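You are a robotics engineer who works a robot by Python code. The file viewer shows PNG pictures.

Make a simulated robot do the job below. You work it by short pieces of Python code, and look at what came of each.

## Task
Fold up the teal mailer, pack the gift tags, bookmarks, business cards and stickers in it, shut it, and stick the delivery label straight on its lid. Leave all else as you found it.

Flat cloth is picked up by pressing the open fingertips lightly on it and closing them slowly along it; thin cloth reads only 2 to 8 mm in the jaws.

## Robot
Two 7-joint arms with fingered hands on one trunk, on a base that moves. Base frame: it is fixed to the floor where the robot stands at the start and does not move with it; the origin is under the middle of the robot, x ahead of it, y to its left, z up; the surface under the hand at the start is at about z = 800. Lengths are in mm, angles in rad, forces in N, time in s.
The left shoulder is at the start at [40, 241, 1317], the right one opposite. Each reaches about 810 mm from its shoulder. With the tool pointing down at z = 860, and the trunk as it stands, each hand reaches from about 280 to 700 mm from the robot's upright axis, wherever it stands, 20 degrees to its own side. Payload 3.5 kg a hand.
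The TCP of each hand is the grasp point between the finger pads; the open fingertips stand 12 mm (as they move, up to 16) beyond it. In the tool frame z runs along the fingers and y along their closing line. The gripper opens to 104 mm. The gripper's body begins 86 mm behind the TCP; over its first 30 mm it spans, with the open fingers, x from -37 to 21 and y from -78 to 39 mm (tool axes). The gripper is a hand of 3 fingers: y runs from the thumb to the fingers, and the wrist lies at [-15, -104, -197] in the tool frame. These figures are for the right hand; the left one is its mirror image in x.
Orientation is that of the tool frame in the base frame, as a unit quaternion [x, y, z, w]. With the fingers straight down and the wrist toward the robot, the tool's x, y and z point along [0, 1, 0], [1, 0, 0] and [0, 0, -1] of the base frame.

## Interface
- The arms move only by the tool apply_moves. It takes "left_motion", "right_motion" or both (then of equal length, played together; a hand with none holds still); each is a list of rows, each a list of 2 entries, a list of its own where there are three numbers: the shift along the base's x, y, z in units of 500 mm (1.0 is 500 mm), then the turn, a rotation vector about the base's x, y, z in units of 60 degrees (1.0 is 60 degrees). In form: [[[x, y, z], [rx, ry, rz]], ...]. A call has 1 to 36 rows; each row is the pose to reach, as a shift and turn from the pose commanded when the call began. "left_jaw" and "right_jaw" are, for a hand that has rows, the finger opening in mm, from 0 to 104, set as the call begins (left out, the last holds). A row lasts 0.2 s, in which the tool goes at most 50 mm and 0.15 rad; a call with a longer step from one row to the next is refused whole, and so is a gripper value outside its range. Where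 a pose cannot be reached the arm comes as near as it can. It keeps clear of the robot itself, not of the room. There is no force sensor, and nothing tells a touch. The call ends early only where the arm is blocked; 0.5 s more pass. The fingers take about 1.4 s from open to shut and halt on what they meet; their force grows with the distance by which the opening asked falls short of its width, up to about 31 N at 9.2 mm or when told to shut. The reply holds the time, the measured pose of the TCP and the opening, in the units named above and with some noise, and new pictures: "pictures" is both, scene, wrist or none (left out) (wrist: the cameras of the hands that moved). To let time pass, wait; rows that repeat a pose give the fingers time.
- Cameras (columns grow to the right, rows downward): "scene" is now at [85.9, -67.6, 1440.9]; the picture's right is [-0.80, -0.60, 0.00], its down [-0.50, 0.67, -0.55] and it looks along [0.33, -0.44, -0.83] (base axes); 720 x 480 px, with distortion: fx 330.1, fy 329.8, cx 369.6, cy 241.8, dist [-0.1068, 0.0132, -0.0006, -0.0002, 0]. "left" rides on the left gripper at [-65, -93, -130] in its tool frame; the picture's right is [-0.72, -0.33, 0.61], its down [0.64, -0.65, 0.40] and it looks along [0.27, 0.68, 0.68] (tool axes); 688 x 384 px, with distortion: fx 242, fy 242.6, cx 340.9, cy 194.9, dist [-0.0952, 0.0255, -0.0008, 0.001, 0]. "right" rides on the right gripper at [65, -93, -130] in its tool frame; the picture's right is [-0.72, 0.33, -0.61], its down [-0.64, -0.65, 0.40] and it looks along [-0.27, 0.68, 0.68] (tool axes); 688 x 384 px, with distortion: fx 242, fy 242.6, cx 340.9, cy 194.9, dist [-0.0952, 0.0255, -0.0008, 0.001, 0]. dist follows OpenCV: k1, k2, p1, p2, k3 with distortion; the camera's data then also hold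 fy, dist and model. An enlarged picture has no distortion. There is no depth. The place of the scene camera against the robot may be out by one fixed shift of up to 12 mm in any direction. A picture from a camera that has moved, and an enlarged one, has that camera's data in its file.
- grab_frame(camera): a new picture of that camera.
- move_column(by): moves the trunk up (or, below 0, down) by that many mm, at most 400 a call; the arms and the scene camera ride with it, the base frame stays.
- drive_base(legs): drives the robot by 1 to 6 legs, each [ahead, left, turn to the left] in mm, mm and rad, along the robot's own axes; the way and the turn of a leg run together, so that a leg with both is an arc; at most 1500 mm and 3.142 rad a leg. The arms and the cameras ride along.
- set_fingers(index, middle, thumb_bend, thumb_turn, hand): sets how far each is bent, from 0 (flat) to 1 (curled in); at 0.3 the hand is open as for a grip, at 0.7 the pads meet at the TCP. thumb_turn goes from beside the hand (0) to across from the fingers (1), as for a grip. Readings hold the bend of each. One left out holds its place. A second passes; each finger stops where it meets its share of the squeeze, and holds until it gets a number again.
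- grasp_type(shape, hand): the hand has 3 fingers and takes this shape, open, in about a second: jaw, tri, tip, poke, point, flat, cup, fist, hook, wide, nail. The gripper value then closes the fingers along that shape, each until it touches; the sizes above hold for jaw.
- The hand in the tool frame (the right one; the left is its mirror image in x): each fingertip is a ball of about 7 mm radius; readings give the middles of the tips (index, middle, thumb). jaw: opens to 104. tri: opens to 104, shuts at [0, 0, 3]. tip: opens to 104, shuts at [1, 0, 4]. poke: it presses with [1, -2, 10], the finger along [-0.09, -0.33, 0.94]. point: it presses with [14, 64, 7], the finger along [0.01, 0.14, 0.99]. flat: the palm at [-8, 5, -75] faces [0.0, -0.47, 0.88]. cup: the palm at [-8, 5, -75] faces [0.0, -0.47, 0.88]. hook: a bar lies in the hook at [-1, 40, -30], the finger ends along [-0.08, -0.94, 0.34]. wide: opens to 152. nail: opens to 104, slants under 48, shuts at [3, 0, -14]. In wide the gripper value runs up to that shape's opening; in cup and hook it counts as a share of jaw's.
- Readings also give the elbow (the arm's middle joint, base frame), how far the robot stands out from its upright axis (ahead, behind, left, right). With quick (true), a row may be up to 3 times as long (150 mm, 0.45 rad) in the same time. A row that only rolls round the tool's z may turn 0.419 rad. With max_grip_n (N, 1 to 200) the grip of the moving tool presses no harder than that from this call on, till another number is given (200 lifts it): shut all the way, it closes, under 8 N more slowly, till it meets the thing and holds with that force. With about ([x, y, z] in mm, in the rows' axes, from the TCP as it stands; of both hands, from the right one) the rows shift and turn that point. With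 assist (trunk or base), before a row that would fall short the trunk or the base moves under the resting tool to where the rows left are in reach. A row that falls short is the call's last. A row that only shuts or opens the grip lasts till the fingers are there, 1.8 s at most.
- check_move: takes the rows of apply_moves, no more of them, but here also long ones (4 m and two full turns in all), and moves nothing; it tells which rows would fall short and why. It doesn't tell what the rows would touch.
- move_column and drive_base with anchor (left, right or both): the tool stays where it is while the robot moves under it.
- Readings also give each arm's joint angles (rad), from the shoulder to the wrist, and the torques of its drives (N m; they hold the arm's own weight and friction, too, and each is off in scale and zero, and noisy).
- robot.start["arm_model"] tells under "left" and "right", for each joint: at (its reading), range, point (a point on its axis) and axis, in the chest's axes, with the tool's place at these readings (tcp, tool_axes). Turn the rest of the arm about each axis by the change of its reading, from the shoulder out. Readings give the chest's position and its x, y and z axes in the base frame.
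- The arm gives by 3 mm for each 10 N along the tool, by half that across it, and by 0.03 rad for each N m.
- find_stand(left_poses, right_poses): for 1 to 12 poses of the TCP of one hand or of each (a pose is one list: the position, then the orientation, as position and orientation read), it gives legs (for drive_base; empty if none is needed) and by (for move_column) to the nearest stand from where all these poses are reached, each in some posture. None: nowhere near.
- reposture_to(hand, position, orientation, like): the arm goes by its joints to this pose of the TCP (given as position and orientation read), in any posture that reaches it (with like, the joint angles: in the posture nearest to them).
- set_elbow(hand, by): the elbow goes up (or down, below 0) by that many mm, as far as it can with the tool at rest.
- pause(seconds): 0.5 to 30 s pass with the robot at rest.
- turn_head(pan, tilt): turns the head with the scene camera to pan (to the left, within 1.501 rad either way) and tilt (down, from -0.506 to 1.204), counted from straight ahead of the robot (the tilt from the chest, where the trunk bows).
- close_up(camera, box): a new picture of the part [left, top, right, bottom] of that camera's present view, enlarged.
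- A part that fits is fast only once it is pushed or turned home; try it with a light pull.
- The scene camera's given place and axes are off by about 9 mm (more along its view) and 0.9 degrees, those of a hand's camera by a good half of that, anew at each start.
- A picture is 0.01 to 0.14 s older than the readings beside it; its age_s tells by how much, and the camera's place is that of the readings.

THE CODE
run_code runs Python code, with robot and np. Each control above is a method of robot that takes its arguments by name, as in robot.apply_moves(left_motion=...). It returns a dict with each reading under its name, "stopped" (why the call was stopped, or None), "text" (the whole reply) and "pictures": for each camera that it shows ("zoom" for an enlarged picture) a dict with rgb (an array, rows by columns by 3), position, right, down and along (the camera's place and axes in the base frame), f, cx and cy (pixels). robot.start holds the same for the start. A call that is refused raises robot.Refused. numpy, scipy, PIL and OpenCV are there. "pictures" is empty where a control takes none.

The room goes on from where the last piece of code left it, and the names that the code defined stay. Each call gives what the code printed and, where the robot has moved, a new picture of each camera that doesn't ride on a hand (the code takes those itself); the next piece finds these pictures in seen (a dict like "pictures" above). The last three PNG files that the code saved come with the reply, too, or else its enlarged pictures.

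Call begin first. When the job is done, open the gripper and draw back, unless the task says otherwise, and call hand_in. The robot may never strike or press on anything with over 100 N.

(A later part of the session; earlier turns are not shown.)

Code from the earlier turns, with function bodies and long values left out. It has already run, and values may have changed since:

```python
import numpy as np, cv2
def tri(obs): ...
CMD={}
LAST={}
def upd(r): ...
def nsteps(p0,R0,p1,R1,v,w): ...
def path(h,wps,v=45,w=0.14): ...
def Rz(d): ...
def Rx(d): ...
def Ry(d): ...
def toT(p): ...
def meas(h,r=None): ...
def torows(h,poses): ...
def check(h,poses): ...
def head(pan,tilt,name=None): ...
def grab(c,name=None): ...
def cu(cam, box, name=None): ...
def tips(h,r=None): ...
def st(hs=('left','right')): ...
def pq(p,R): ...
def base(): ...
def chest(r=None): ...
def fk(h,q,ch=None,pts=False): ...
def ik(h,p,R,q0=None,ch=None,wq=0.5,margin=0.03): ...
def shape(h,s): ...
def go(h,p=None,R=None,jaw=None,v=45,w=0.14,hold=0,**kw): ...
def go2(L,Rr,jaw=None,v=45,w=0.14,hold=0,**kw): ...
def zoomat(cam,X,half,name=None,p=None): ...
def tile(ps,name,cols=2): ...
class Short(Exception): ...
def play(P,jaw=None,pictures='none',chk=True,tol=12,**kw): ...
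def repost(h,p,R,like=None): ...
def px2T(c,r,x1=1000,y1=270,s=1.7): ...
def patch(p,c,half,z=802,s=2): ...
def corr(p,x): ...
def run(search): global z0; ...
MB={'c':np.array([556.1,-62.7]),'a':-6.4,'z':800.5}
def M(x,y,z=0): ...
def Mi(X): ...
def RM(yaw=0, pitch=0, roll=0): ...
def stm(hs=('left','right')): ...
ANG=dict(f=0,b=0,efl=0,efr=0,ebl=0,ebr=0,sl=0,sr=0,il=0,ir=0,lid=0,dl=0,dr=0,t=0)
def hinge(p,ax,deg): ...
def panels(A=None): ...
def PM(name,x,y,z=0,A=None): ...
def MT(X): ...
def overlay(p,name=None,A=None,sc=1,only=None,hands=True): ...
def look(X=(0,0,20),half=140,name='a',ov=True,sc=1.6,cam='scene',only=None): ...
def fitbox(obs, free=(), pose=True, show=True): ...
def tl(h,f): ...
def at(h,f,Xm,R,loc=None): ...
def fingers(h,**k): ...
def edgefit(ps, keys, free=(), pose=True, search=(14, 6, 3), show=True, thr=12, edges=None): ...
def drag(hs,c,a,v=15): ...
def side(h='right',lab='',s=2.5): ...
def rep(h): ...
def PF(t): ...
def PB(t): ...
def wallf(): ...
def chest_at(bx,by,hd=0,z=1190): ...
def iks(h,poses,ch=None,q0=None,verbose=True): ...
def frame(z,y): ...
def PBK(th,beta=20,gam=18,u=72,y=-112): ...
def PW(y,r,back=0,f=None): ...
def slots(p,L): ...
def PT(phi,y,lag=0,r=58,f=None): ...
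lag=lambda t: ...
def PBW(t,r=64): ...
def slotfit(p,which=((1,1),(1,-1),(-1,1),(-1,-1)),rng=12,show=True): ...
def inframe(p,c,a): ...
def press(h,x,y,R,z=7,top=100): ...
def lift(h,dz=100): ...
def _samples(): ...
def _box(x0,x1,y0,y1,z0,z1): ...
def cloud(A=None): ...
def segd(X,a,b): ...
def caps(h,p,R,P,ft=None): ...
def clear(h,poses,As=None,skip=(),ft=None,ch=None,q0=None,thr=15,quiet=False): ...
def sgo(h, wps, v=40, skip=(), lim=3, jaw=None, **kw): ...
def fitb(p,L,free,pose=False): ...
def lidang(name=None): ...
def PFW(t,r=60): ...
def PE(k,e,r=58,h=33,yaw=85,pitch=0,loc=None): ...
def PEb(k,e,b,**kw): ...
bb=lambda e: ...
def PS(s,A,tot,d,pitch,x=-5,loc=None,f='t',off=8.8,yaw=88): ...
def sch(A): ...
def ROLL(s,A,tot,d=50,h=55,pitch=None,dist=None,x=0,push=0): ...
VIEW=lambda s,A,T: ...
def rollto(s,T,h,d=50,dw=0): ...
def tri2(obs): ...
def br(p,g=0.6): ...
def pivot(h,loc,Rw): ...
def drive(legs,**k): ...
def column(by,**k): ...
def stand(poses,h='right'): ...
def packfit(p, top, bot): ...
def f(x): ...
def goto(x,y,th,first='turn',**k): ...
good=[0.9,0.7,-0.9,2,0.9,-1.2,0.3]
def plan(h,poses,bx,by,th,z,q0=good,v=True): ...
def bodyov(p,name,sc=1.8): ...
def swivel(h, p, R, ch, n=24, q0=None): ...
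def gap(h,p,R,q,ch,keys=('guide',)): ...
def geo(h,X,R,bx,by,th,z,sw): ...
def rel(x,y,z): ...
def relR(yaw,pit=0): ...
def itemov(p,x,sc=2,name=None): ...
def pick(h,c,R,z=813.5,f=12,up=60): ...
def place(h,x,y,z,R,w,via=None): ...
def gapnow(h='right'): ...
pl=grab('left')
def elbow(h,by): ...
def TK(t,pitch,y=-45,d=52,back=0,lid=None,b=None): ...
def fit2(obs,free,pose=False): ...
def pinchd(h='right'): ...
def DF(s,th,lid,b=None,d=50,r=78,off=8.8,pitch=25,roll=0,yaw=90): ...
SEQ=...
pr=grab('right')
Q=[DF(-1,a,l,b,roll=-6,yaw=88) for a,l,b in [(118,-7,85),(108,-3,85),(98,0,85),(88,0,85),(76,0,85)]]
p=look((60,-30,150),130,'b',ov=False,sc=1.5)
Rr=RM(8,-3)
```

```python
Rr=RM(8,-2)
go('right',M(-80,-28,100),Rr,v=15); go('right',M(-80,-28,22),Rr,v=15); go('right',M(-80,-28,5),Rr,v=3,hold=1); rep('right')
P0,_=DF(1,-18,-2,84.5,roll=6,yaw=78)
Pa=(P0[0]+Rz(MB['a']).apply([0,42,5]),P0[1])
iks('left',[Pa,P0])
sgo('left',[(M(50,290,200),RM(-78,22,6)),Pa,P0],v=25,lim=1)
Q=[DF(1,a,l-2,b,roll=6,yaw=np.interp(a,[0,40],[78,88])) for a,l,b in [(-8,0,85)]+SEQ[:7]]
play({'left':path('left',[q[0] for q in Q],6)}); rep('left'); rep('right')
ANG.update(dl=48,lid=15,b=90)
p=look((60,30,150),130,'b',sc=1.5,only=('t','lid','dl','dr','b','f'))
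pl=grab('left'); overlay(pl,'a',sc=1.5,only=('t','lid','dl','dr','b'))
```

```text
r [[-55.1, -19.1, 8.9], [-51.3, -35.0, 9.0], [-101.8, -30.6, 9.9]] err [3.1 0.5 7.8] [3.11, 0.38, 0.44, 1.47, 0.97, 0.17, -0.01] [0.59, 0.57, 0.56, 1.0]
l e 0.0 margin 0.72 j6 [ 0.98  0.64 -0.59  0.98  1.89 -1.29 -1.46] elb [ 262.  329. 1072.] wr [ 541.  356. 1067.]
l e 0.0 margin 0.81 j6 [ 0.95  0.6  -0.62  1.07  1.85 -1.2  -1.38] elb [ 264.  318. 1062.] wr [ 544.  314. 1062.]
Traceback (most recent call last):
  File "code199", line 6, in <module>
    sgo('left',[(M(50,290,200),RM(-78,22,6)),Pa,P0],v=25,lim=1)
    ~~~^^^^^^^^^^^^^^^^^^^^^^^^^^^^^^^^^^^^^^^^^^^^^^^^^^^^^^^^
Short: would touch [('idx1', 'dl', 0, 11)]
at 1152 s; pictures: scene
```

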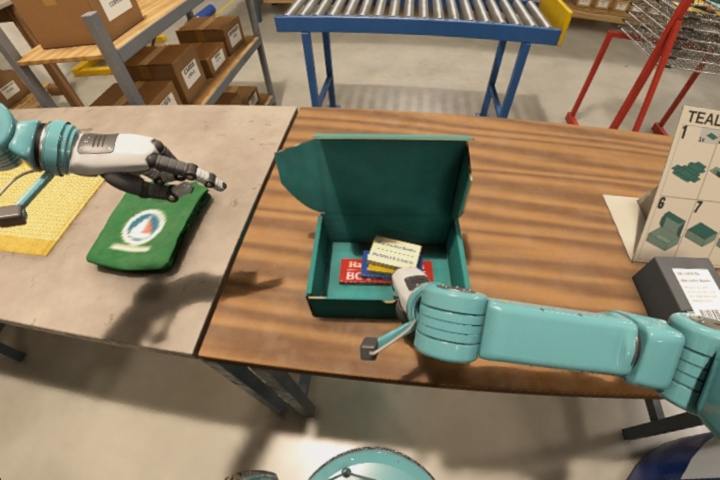

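```python
P0,_=DF(1,-18,-2,84.5,roll=5,yaw=84)
Pa=(P0[0]+Rz(MB['a']).apply([0,42,5]),P0[1])
iks('left',[Pa,P0])
sgo('left',[(M(50,290,200),RM(-82,22,5)),Pa,P0],v=25,lim=1)
Q=[DF(1,a,l-2,b,roll=5,yaw=np.interp(a,[0,40],[84,88])) for a,l,b in [(-8,0,85)]+SEQ[:7]]
play({'left':path('left',[q[0] for q in Q],6)}); rep('left'); rep('right')
ANG.update(dl=48,lid=15,b=90)
p=look((60,30,150),130,'b',sc=1.5,only=('t','lid','dl','dr','b','f'))
pl=grab('left'); overlay(pl,'a',sc=1.5,only=('t','lid','dl','dr','b'))
```

```text
l e 0.0 margin 0.55 j6 [ 1.12  0.54 -0.62  0.68  1.88 -1.46 -1.63] elb [ 296.  303. 1094.] wr [ 568.  361. 1067.]
l e 0.0 margin 0.64 j6 [ 1.07  0.51 -0.64  0.81  1.87 -1.37 -1.54] elb [ 293.  295. 1080.] wr [ 571.  319. 1062.]
l [[30.7, 156.2, 142.4], [44.8, 244.7, 167.8], [22.6, 195.0, 153.9]] err [0.2 1.3 0.1] [9.71, 3.21, 2.05, 4.17, 0.95, -1.08, 0.17] [0.29, 1.0, 0.98, 0.87]
r [[-56.0, -17.8, 8.8], [-52.2, -34.8, 8.6], [-103.2, -30.1, 9.8]] err [1.6 1.  7.8] [3.21, 0.69, 0.67, 0.6, 0.82, -0.24, -0.12] [0.57, 0.56, 0.56, 1.0]
at 1160 s; pictures: scene, b.png, a.png
```

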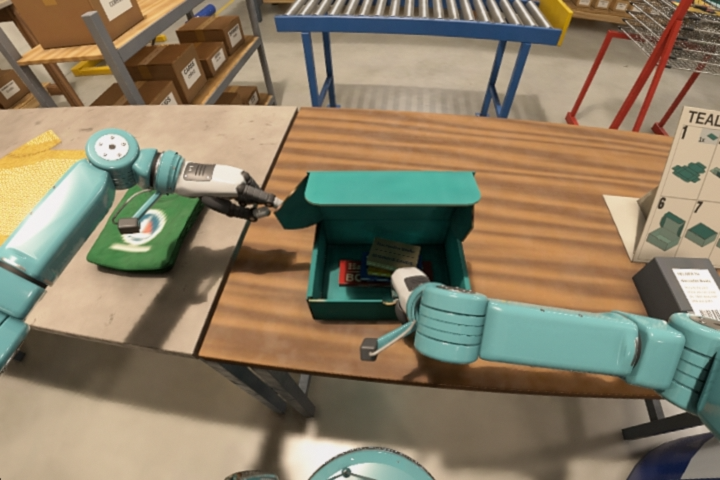

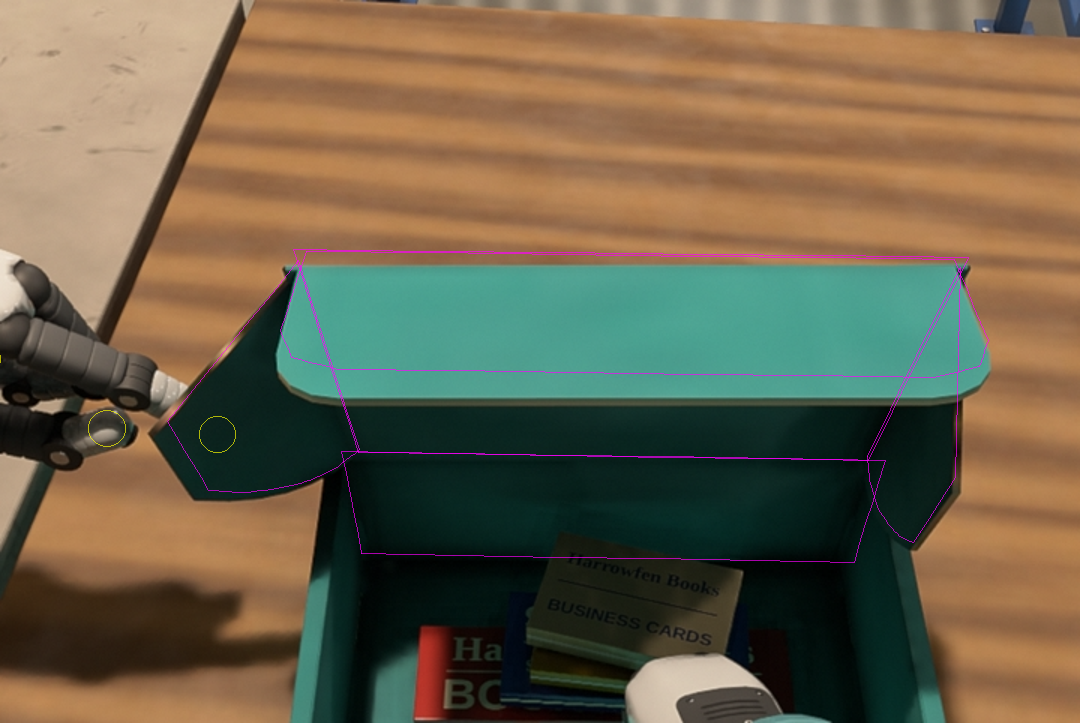

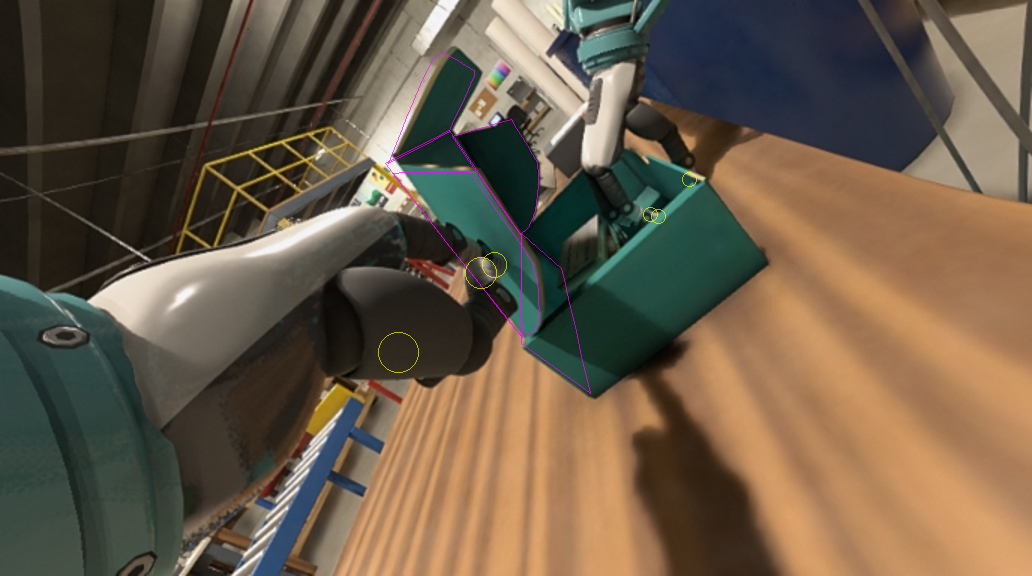

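```python
Q=[DF(1,a,l,b,roll=5,yaw=88) for a,l,b in SEQ[7:-1]+[(124,-14,85)]]
play({'left':path('left',[q[0] for q in Q],6)}); rep('left'); rep('right')
ANG.update(dl=130,lid=-8,b=85)
p=look((60,30,150),130,'b',sc=1.5,only=('t','lid','dl','dr','b','f'))
```

```text
l [[68.2, 89.5, 167.1], [83.9, 180.0, 189.5], [60.7, 130.9, 175.3]] err [-1.2 -1.2 -1. ] [14.32, 1.76, 3.74, 3.7, 0.6, 0.71, 0.37] [0.28, 1.0, 0.98, 0.87]
r [[-51.0, -16.4, 8.6], [-50.2, -34.7, 9.9], [-101.6, -29.4, 10.9]] err [3.2 1.8 9. ] [2.43, 1.25, -0.18, 0.52, 1.31, -0.05, -0.08] [0.54, 0.56, 0.56, 1.0]
at 1164 s; pictures: scene, b.png
```

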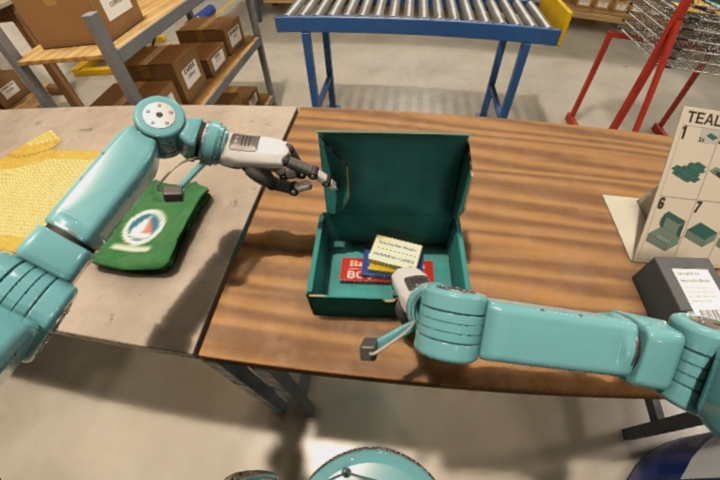

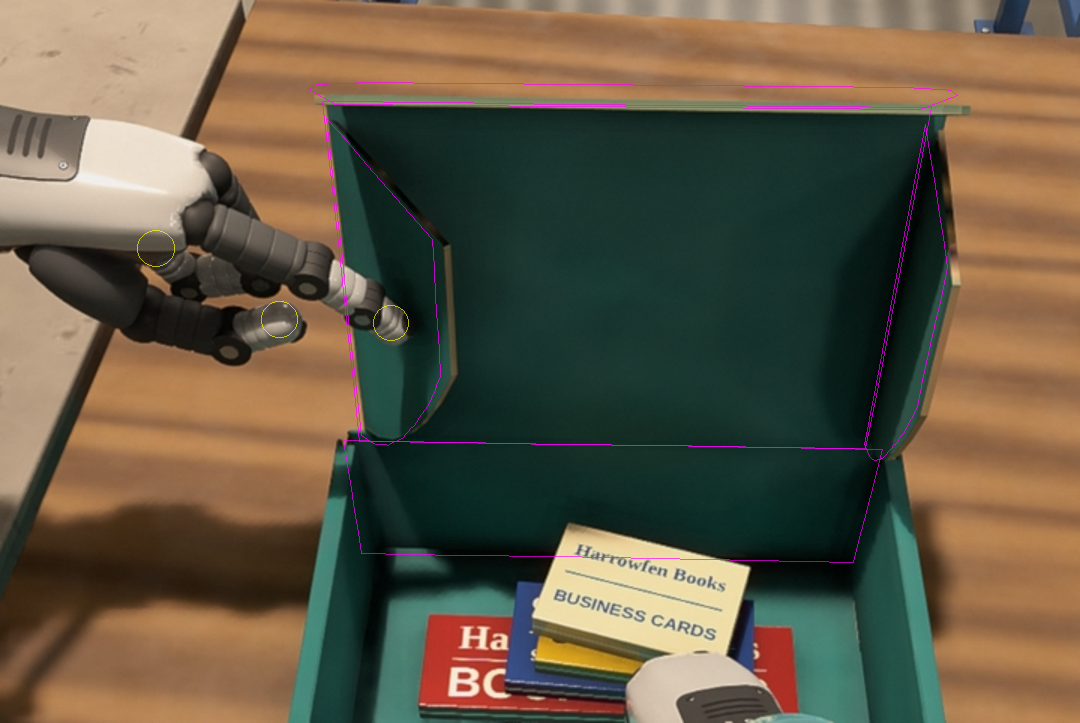

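```python
Q=[DF(1,a,l,b,roll=5,yaw=88) for a,l,b in [(116,-7,85),(108,-3,85),(98,0,85),(88,0,85),(74,0,85)]]
play({'left':path('left',[q[0] for q in Q],7)})
go('left',CMD['left'][0]+Rz(MB['a']).apply([-10,70,20]),v=20)
ANG.update(dl=88,lid=-2,b=84.5)
go('right',M(-78,-28,20),v=3); go('right',M(-80,-28,45),v=8); go('right',M(-80,-28,115),v=20)
sgo('right',[(M(-70,-150,170),RM(35,3)),(M(-40,-260,200),RM(55,8))],v=30)
p=look((30,0,130),150,'b',ov=False,sc=1.5); overlay(p,'a',sc=1.5,only=('t','lid','dl','dr','b','f'))
```

```text
at 1175 s; pictures: scene, b.png, a.png
```

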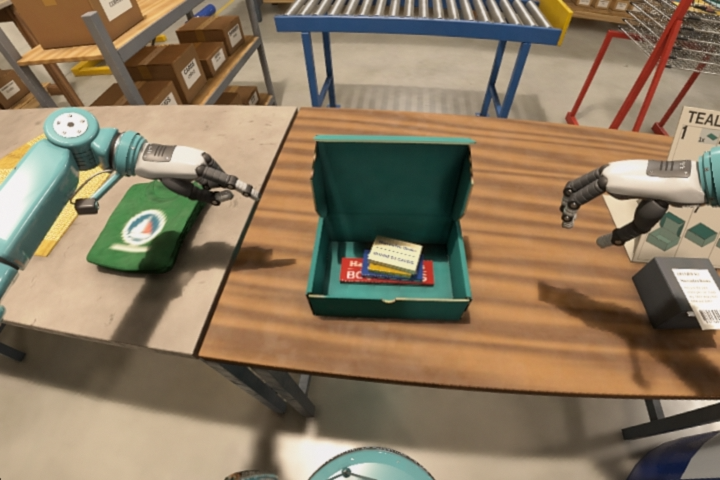

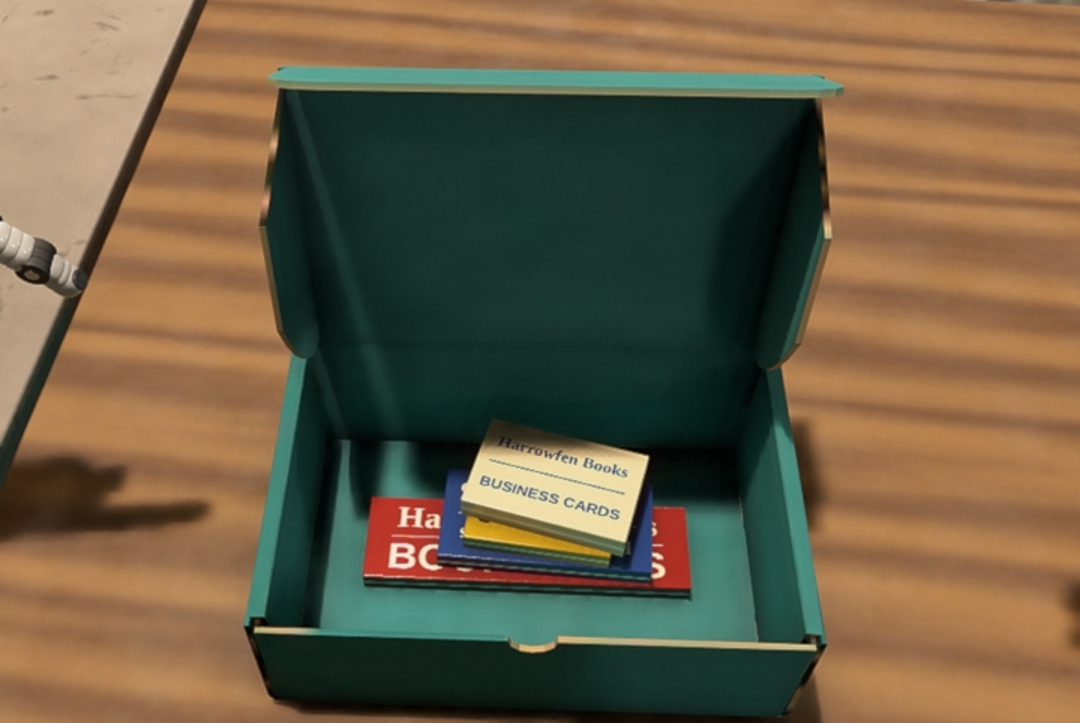

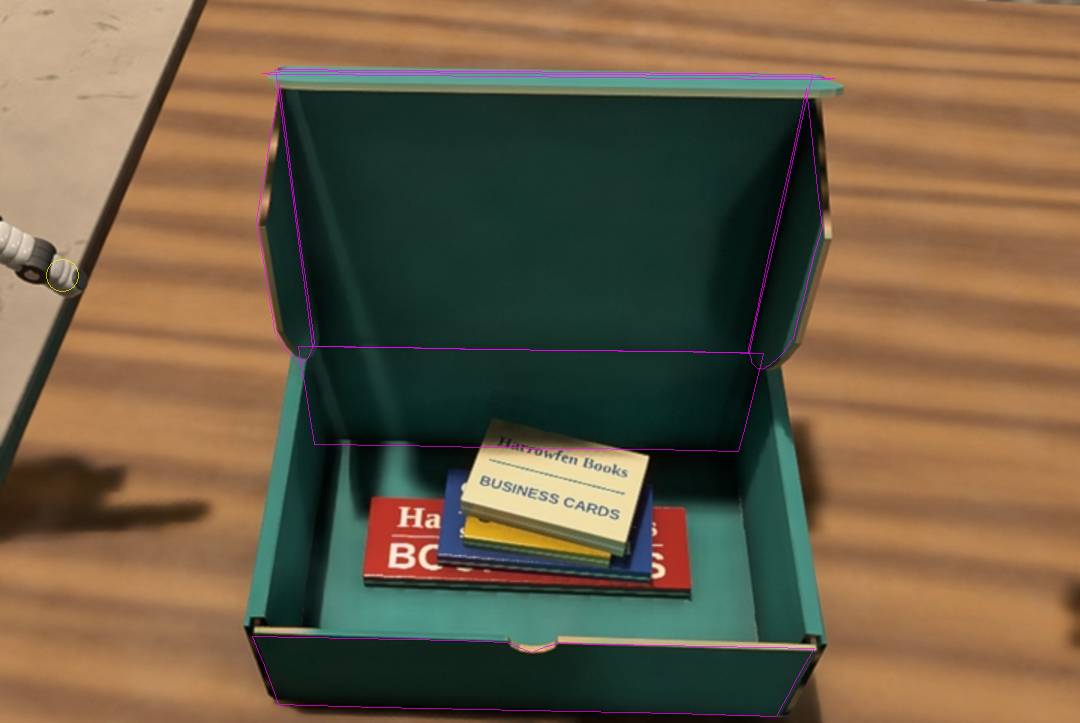

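```python
fitb(p,[(255,630,'f',-159,122),(817,648,'f',-159,-122),(509,639,'f',-159,11),(557,640,'f',-159,-11),(246,626,'sl',-82,203.5),(826,645,'sr',-82,-203.5),(274,700,'base',-81,125),(786,714,'base',-81,-125),(279,68,'lid',315,114.5),(823,76,'lid',315,-114.5),(263,225,'dl',284.5,183),(829,238,'dr',284.5,-183),(305,88,'t',387,89),(808,94,'t',387,-89)],free=('f','lid','t','dl','dr'),pose=True)
def LA(phi,b): return {'b':b,'lid':180-phi-b}
def CF(phi,b,r,pitch,D=118,y=55):
    X=PM('lid',158+r,y,-8.8,A=LA(phi,b)); R=RM(0,pitch)
    return M(*X)-R.apply([0,D/2,3.5]),R
def CT(phi,b,t,r=120,d=42,y=55,open_=0):
    A={**LA(phi,b),'t':t}; F=PM('lid',158+r,y,-8.8,A=A); Tm=PM('t',314.5+d,y,-8.8-open_,A=A)
    v=F-Tm; D=np.linalg.norm(v); pit=np.degrees(np.arctan2(v[2],v[0])); R=RM(0,pit)
    return (M(*F)-R.apply([0,D/2,3.5]),R),D-14,pit
RP=[CF(106,85,140,-5),CF(70,90,140,-3),CF(45,90,135,0),CF(33,90,120,0),CT(33,89,63)[0],CT(33,89,102)[0],CT(21,89,102)[0],CF(0,89,125,10,D=90)]
LP1=at('left','i',(-93,70,60),RM(-80,25)); LP2=at('left','i',(92,75,55),RM(-92,25))
for b_ in ((-20,20,-10),(-30,0,-20),(-10,40,-20)):
    ch=chest_at(*b_,1217); print(b_); iks('right',RP,ch=ch,q0=good); iks('left',[LP1,LP2],ch=ch)
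```

```text
box [492.6 -84. ] 3.28 {'f': 87.6, 'lid': 0.0, 't': 63.6, 'dl': 88.3, 'dr': 90.6} res mm [0.6 0.3 0.2 1.  1.  2.1 0.8 0.9 1.6 1.6 0.4 0.4 3.1 3.1]
(-20, 20, -10)
r e 0.0 margin 0.34 j2 [ 1.38 -0.06 -1.03  1.22  0.63 -1.56  0.77] elb [ 297. -238. 1135.] wr [ 479.  -45. 1224.]
r e 0.0 margin 0.20 j6 [ 1.24  0.09 -1.05  1.76  0.6  -1.8   1.  ] elb [ 278. -280. 1096.] wr [ 378.  -51. 1221.]
r e 0.0 margin 0.17 j6 [ 1.12  0.17 -1.14  2.01  0.48 -1.84  1.12] elb [ 256. -300. 1061.] wr [ 318.  -54. 1180.]
r e 0.0 margin 0.22 j6 [ 1.07  0.2  -1.19  2.01  0.42 -1.79  1.14] elb [ 245. -305. 1047.] wr [ 312.  -54. 1151.]
r e 0.0 margin 0.28 j6 [ 1.09  0.19 -1.18  1.93  0.42 -1.73  1.1 ] elb [ 249. -302. 1052.] wr [ 332.  -53. 1149.]
r e 0.0 margin 0.44 j6 [ 0.99  0.28 -1.38  2.07 -0.05 -1.57  1.25] elb [ 222. -325. 1027.] wr [ 276.  -56. 1086.]
r e 0.0 margin 0.46 j4 [ 0.9   0.33 -1.55  2.05 -0.43 -1.48  1.41] elb [ 196. -335. 1005.] wr [ 240.  -58. 1020.]
r e 0.0 margin 0.42 j6 [ 0.92  0.3  -1.4   2.05  0.06 -1.59  1.26] elb [ 206. -326. 1010.] wr [ 266.  -57. 1058.]
l e 0.0 margin 0.56 j4 [ 0.18  0.6  -0.45  1.95  1.28 -0.83 -0.83] elb [155. 395. 960.] wr [369. 214. 970.]
l e 0.1 margin 0.55 j4 [ 0.97  0.24 -0.37  0.59  1.54 -1.32 -1.64] elb [ 335.  264. 1040.] wr [602. 230. 965.]
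(-30, 0, -20)
r e 2.2 margin 0.03 j2 [ 1.71 -0.37 -1.56  0.72  1.2  -1.16  0.76] elb [ 252. -213. 1219.] wr [ 477.  -47. 1224.]
r e 0.0 margin 0.31 j2 [ 1.73 -0.09 -1.59  1.46  1.06 -1.32  1.21] elb [ 250. -299. 1224.] wr [ 378.  -51. 1221.]
r e 0.0 margin 0.39 j2 [ 1.67 -0.01 -1.66  1.74  0.89 -1.37  1.44] elb [ 245. -323. 1204.] wr [ 318.  -54. 1180.]
r e 0.0 margin 0.40 j2 [ 1.62 -0.01 -1.71  1.76  0.82 -1.35  1.48] elb [ 243. -323. 1188.] wr [ 312.  -54. 1151.]
r e 0.0 margin 0.37 j2 [ 1.62 -0.03 -1.71  1.66  0.82 -1.3   1.43] elb [ 245. -316. 1187.] wr [ 332.  -53. 1149.]
r e 0.0 margin 0.40 j2 [ 1.52  0.   -1.85  1.83  0.27 -1.38  1.72] elb [ 238. -325. 1154.] wr [ 276.  -56. 1086.]
r e 0.0 margin 0.39 j2 [ 1.41 -0.01 -2.01  1.84 -0.09 -1.47  1.88] elb [ 230. -320. 1119.] wr [ 240.  -58. 1020.]
r e 0.0 margin 0.41 j2 [ 1.43  0.01 -1.88  1.82  0.39 -1.36  1.68] elb [ 231. -326. 1129.] wr [ 266.  -57. 1058.]
l e 0.0 margin 0.47 j4 [-0.05  0.9  -0.34  2.04  1.48 -0.56 -0.87] elb [ 187.  422. 1018.] wr [369. 214. 970.]
l e 0.0 margin 0.73 j6 [ 0.76  0.55 -0.36  0.9   1.74 -1.27 -1.54] elb [ 333.  283. 1019.] wr [602. 230. 965.]
(-10, 40, -20)
r e 0.0 margin 0.15 j2 [ 1.42 -0.25 -1.06  1.02  0.66 -1.45  0.66] elb [ 267. -212. 1151.] wr [ 479.  -45. 1224.]
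r e 0.0 margin 0.29 j6 [ 1.27 -0.04 -1.1   1.64  0.62 -1.72  0.91] elb [ 247. -268. 1104.] wr [ 378.  -51. 1221.]
r e 0.0 margin 0.26 j6 [ 1.15  0.06 -1.19  1.91  0.5  -1.75  1.03] elb [ 222. -291. 1067.] wr [ 318.  -54. 1180.]
r e 0.0 margin 0.31 j6 [ 1.09  0.09 -1.24  1.92  0.45 -1.7   1.04] elb [ 211. -296. 1052.] wr [ 312.  -54. 1151.]
r e 0.0 margin 0.36 j6 [ 1.11  0.07 -1.23  1.83  0.45 -1.64  1.01] elb [ 216. -291. 1057.] wr [ 332.  -53. 1149.]
r e 0.0 margin 0.52 j4 [ 1.    0.18 -1.4   1.99 -0.02 -1.45  1.17] elb [ 184. -314. 1026.] wr [ 276.  -56. 1086.]
r e 0.0 margin 0.52 j4 [ 0.89  0.25 -1.54  1.99 -0.4  -1.34  1.33] elb [ 152. -324. 1000.] wr [ 240.  -58. 1020.]
r e 0.0 margin 0.51 j6 [ 0.93  0.2  -1.43  1.98  0.1  -1.49  1.16] elb [ 168. -315. 1010.] wr [ 266.  -57. 1058.]
l e 0.0 margin 0.41 j4 [-0.08  0.65 -0.27  2.1   1.2  -0.74 -0.75] elb [176. 417. 970.] wr [369. 214. 970.]
l e 0.0 margin 0.74 j6 [ 0.66  0.45 -0.24  1.06  1.57 -1.26 -1.42] elb [334. 304. 994.] wr [602. 230. 965.]
at 1175 s; pictures: none, as the robot has not moved
```

```python
go('left',CMD['left'][0]+[-20,30,0],v=25)
goto(-25,15,-12,first='move'); st()
head(0.08,0.9)
LP1=at('left','i',(-94,70,60),RM(-80,25)); LPa=at('left','i',(-108,100,68),RM(-80,25))
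sgo('left',[at('left','i',(-110,200,110),RM(-80,25)),LPa,LP1],v=20,lim=1); rep('left')
P0=CF(102,84.5,140,-5)
Pa=(P0[0]+[0,0,95],P0[1])
sgo('right',[(M(-60,-150,300),RM(25,0)),(M(0,0,335),RM(5,-3)),Pa],v=30,jaw=104,lim=8)
clear('right',path('right',[P0],15),thr=25)
p=look((30,0,130),150,'b',sc=1.3,only=('t','lid','dl','dr','b','f'))
```

```text
base (array([-24.7,  14.8]), np.float64(-12.3)) None [537.0, 240.0, 534.0, 601.0]
took 2.3
left tcp [520.8 186.5 950.1] err [0. 0. 0.] [0. 0. 0.] w 0.2 elbow [ 276.  419. 1069.] q [0.777, 0.852, -0.473, 1.292, 2.009, -1.445, -1.456]
   tips [[499.7, 133.0, 975.5], [530.6, 216.5, 999.9], [498.5, 172.7, 985.6]]
right tcp [ 342.8 -344.3 1002.5] err [0. 0. 0.] [0. 0. 0.] w 36.6 elbow [  -4. -533. 1182.] q [1.038, 1.388, -0.976, 2.058, 1.765, -0.85, -0.45]
   tips [[357.0, -322.6, 1002.3], [368.1, -334.5, 1002.2], [325.0, -360.8, 995.7]]
Traceback (most recent call last):
  File "code204", line 5, in <module>
    sgo('left',[at('left','i',(-110,200,110),RM(-80,25)),LPa,LP1],v=20,lim=1); rep('left')
    ~~~^^^^^^^^^^^^^^^^^^^^^^^^^^^^^^^^^^^^^^^^^^^^^^^^^^^^^^^^^^^^^^^^^^^^^^
Short: would touch [('mid1', 'f', -5, 16), ('mid1', 'efl', -6, 16), ('mid1', 'sl', -2, 16), ('mid1', 'il', -8, 16), ('mid2', 'f', -3, 16), ('mid2', 'efl', -4, 16), ('mid2', 'sl', -6, 16), ('mid2', 'il', -5, 16)]
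at 1179 s; pictures: scene
```

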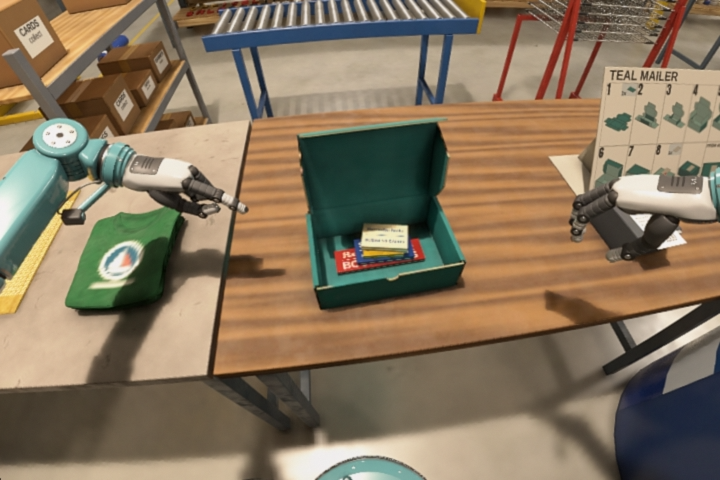

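```python
for yw in (-65,-55):
    R=RM(yw,22); P=at('left','i',(-93,78,62),R); clear('left',[P],thr=15); iks('left',[P])
R=RM(-58,22)
LP1=at('left','i',(-93,78,62),R); LPa=at('left','i',(-110,95,70),R)
sgo('left',[at('left','i',(-100,200,120),R),LPa,LP1],v=20,lim=0.5); rep('left')
P0=CF(102,84.5,140,-5)
Pa=(P0[0]+[0,0,95],P0[1])
sgo('right',[(M(-60,-150,300),RM(25,0)),(M(0,0,335),RM(5,-3)),Pa],v=30,jaw=104,lim=8)
clear('right',path('right',[P0],15),thr=25)
p=look((30,0,130),150,'b',sc=1.3,only=('t','lid','dl','dr','b','f'))
```

```text
left ik err 0.0 margin 0.36 close: [('mid1', 'f', 0, 0), ('mid1', 'sl', 0, 0), ('mid1', 'efl', 1, 0), ('idx2', 'f', 3, 0), ('mid2', 'f', 3, 0), ('mid2', 'sl', 3, 0), ('mid2', 'efl', 4, 0), ('mid1', 'il', 5, 0), ('mid2', 'il', 8, 0)]
l e 0.0 margin 0.36 j4 [-0.11  0.28 -0.13  2.15  0.85 -1.02 -0.68] elb [ 65. 323. 927.] wr [311. 202. 984.]
left ik err 0.0 margin 0.28 close: [('idx2', 'f', 3, 0), ('mid1', 'f', 7, 0), ('mid1', 'efl', 8, 0), ('mid1', 'sl', 8, 0), ('mid2', 'f', 10, 0), ('mid2', 'efl', 11, 0), ('mid2', 'sl', 11, 0), ('mid1', 'il', 13, 0)]
l e 0.0 margin 0.28 j4 [-0.23  0.03 -0.06  2.24  0.62 -1.05 -0.69] elb [ 13. 261. 924.] wr [276. 184. 984.]
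l [[-93.3, 77.1, 63.9], [-119.5, 161.3, 91.2], [-118.2, 107.1, 76.5]] err [-0.1 -0.8  2. ] [4.36, 4.07, 2.55, 4.59, -0.03, 0.8, 0.34] [0.29, 1.0, 0.98, 0.87]
right ik err 0.0 margin 0.32 close: [('thb1', 't', 10, 6), ('idx2', 'lid', 15, 5), ('idx2', 't', 16, 5), ('mid2', 'lid', 16, 4), ('mid2', 't', 16, 4), ('thb2', 't', 22, 6), ('idx1', 'lid', 23, 6), ('idx1', 't', 24, 6)]
at 1187 s; pictures: scene, b.png
```

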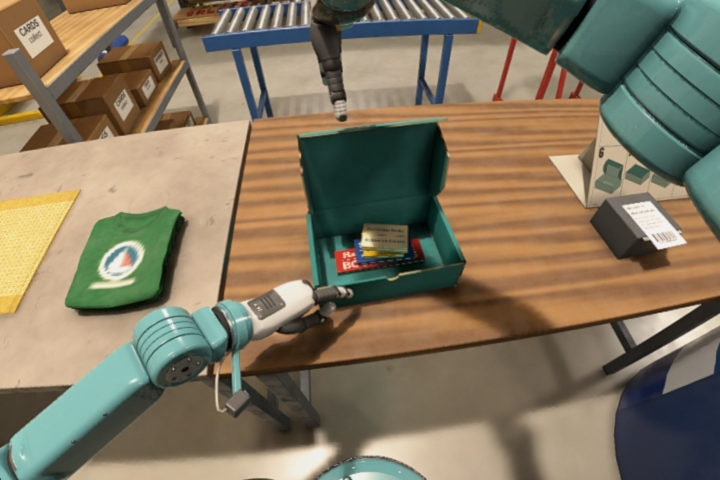

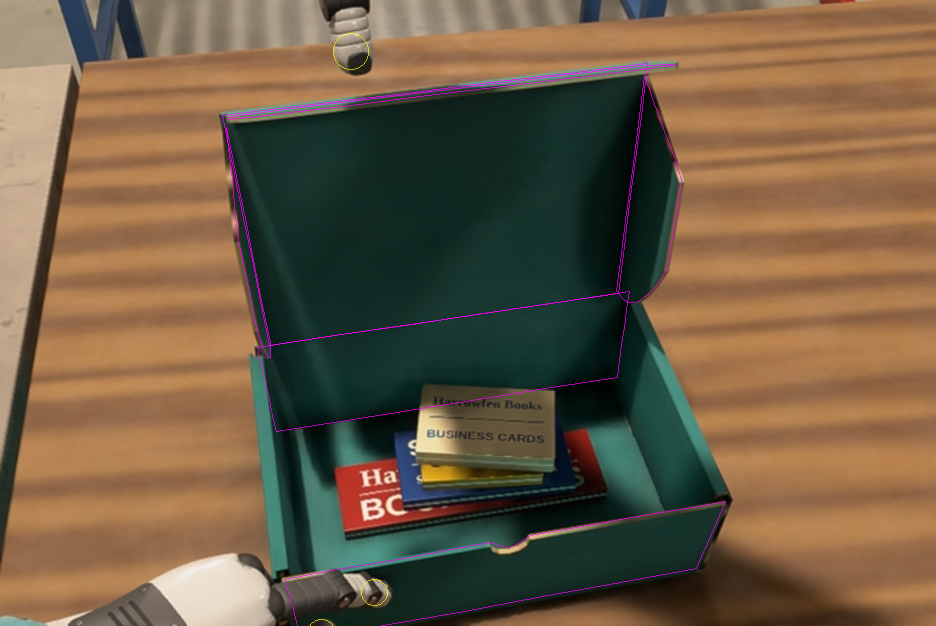

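```python
for ph in (50,42,36,33): print(ph,end=' '); clear('left',[CMD['left']],As=LA(ph,90),thr=25,skip=('f','efl','sl','il','base'))
go('right',*P0,v=15)
seq=[(96,85),(92,86),(88,88),(84,89),(80,90),(75,90),(70,90),(65,90),(60,90)]
P=[CF(ph,b,140,np.interp(ph,[45,96],[0,-5])) for ph,b in seq]
clear('right',P,As=[LA(*s) for s in seq],thr=12)
play({'right':path('right',P,8)}); rep('right'); rep('left')
ANG.update(LA(60,90))
p=look((30,0,100),150,'b',sc=1.3,only=('t','lid','dl','dr','b','f'))
pl=grab('left'); pr=grab('right'); tile([overlay(pl,only=('t','lid','dl','f')),overlay(pr,only=('t','lid','dl','f'))],'a',cols=1)
```

```text
50 left ik err 0.0 margin 0.30 close: []
42 left ik err 0.0 margin 0.30 close: []
36 left ik err 0.0 margin 0.30 close: [('idx1', 't', 17, 0), ('palm', 't', 20, 0)]
33 left ik err 0.0 margin 0.30 close: [('idx1', 't', 7, 0), ('palm', 't', 17, 0), ('idx2', 't', 19, 0), ('mid1', 't', 21, 0)]
right ik err 0.0 margin 0.39 close: [('idx2', 'lid', 0, 0), ('idx2', 't', 1, 0), ('mid2', 'lid', 1, 8), ('mid2', 't', 4, 0)]
r [[6.9, 59.2, 200.7], [17.7, 43.2, 201.4], [-101.3, 54.5, 205.8]] err [-0.4 -1.1  0.1] [8.7, -0.22, 5.3, 0.64, -0.13, -0.15, -0.03] [0.37, 0.3, 0.3, 0.97]
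l [[-94.9, 75.1, 63.7], [-119.5, 161.1, 90.8], [-118.4, 107.0, 76.0]] err [-0.2 -0.8  1.5] [4.95, 3.39, 2.52, 4.87, -0.37, 0.92, 0.34] [0.29, 1.0, 0.98, 0.87]
at 1192 s; pictures: scene, b.png, a.png
```

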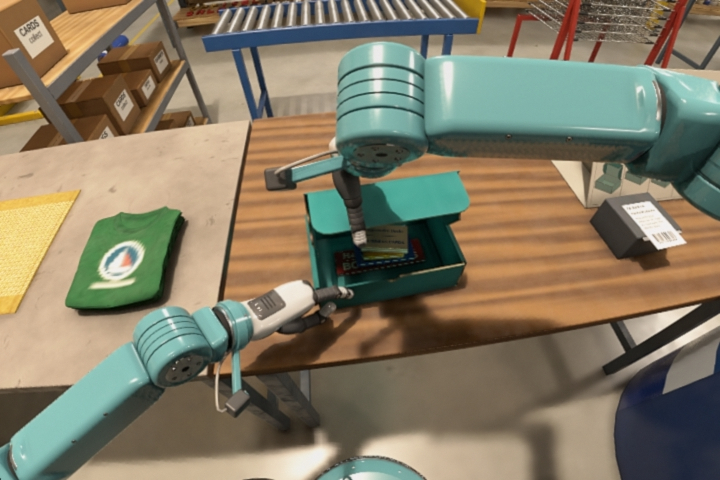

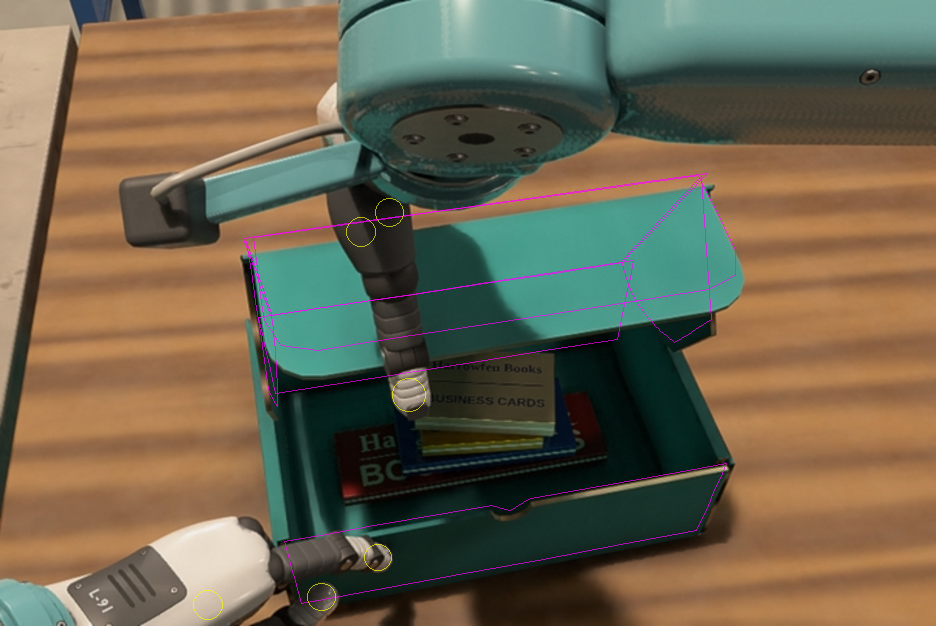

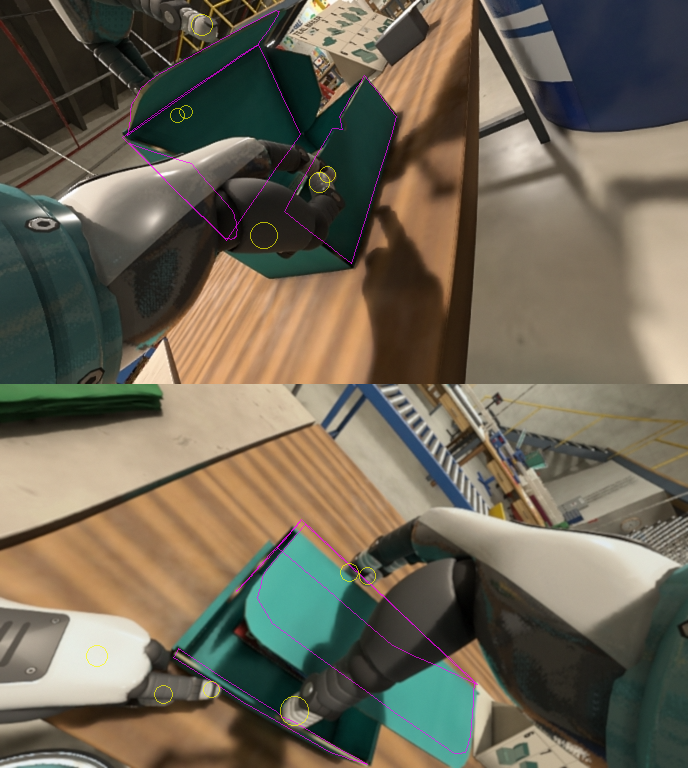

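```python
seq=[(55,138),(50,135),(45,131),(40,127)]
P=[CF(ph,90,r,np.interp(ph,[45,96],[0,-5])) for ph,r in seq]
play({'right':path('right',P,6)}); rep('right'); rep('left')
ANG.update(LA(38,90))
p=look((0,0,100),140,'b',ov=False,sc=1.4); overlay(p,'c',sc=1.0,only=('t','lid','dl','dr','b','f'))
pl=grab('left'); pr=grab('right'); tile([br(pl),br(zoomat('right',M(-20,100,90),130))],'a',cols=1)
```

```text
r [[-23.6, 59.1, 162.5], [-12.9, 43.0, 163.5], [-131.9, 54.9, 164.9]] err [-1.9 -1.  -0.3] [7.89, 0.24, 4.85, 1.03, -0.45, 0.01, 0.04] [0.37, 0.3, 0.33, 0.97]
l [[-94.8, 75.2, 64.0], [-119.6, 161.3, 90.9], [-118.4, 107.1, 76.2]] err [-0.2 -0.8  1.7] [4.68, 3.03, 2.02, 4.7, -0.13, 0.89, 0.44] [0.29, 1.0, 0.98, 0.87]
at 1195 s; pictures: scene, b.png, c.png, a.png
```

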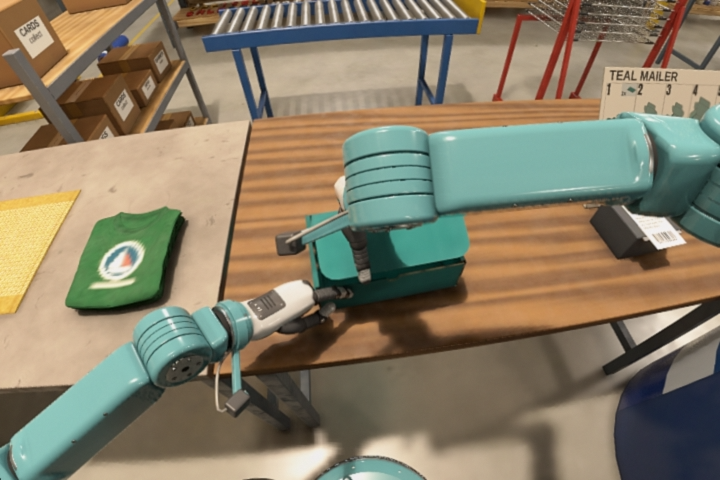

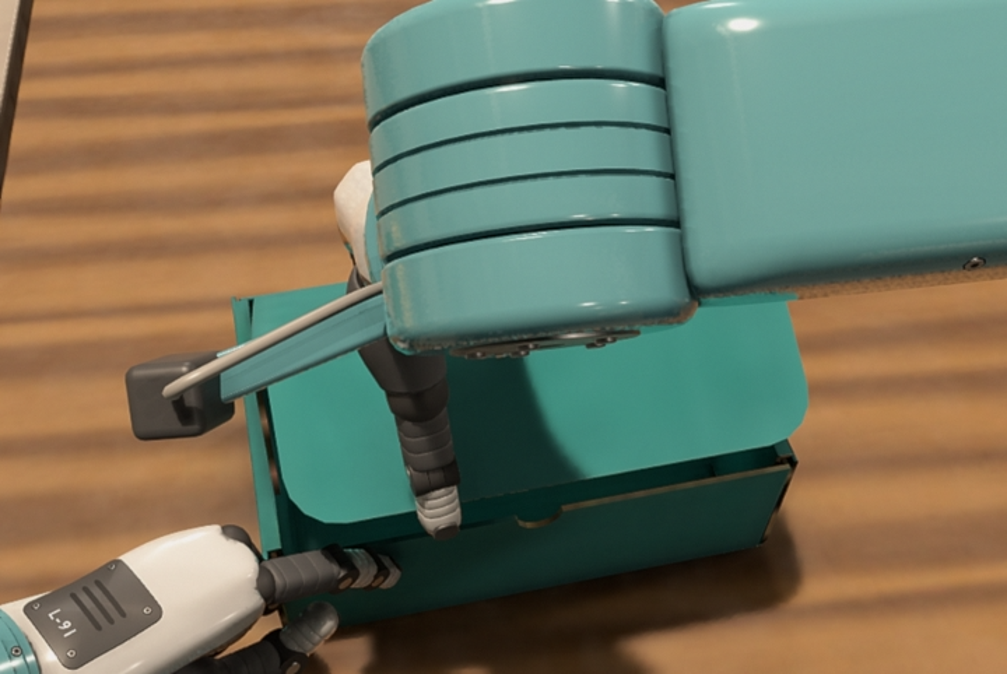

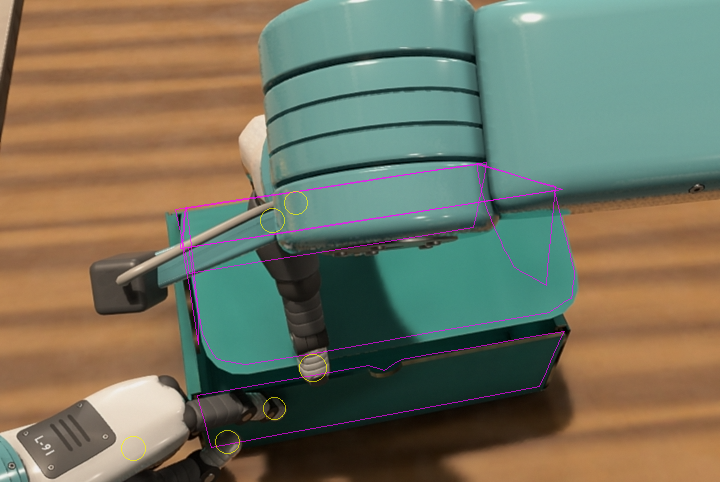

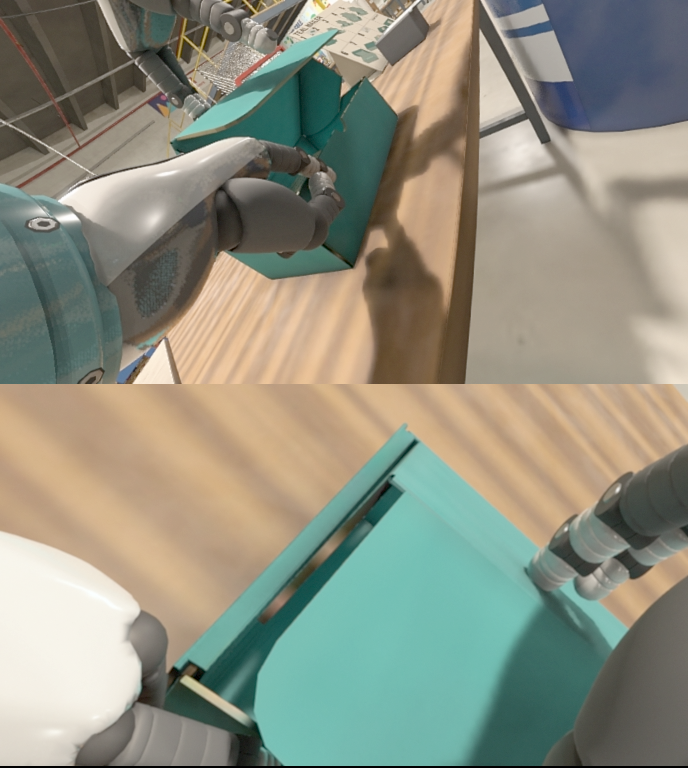

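```python
R=RM(-58,22)
go('left',*at('left','i',(-110,95,68),R),v=10)
sgo('left',[at('left','i',(-110,190,100),R),(M(0,260,130),RM(-85,28))],v=25)
shape('left','poke'); upd(robot.pause(seconds=1.5)); print(LAST['left_fingertips'])
pl=grab('left'); overlay(pl,'a',sc=1.6,only=('t','lid','dl','f','b','sl'))
p=look((0,0,100),140,'b',ov=False,sc=1.4)
```

```text
[[-2.8, -1.1, 2.9], [9.1, -2.9, -46.7], [-6.8, -2.9, -41.2]]
at 1203 s; pictures: scene, a.png, b.png
```

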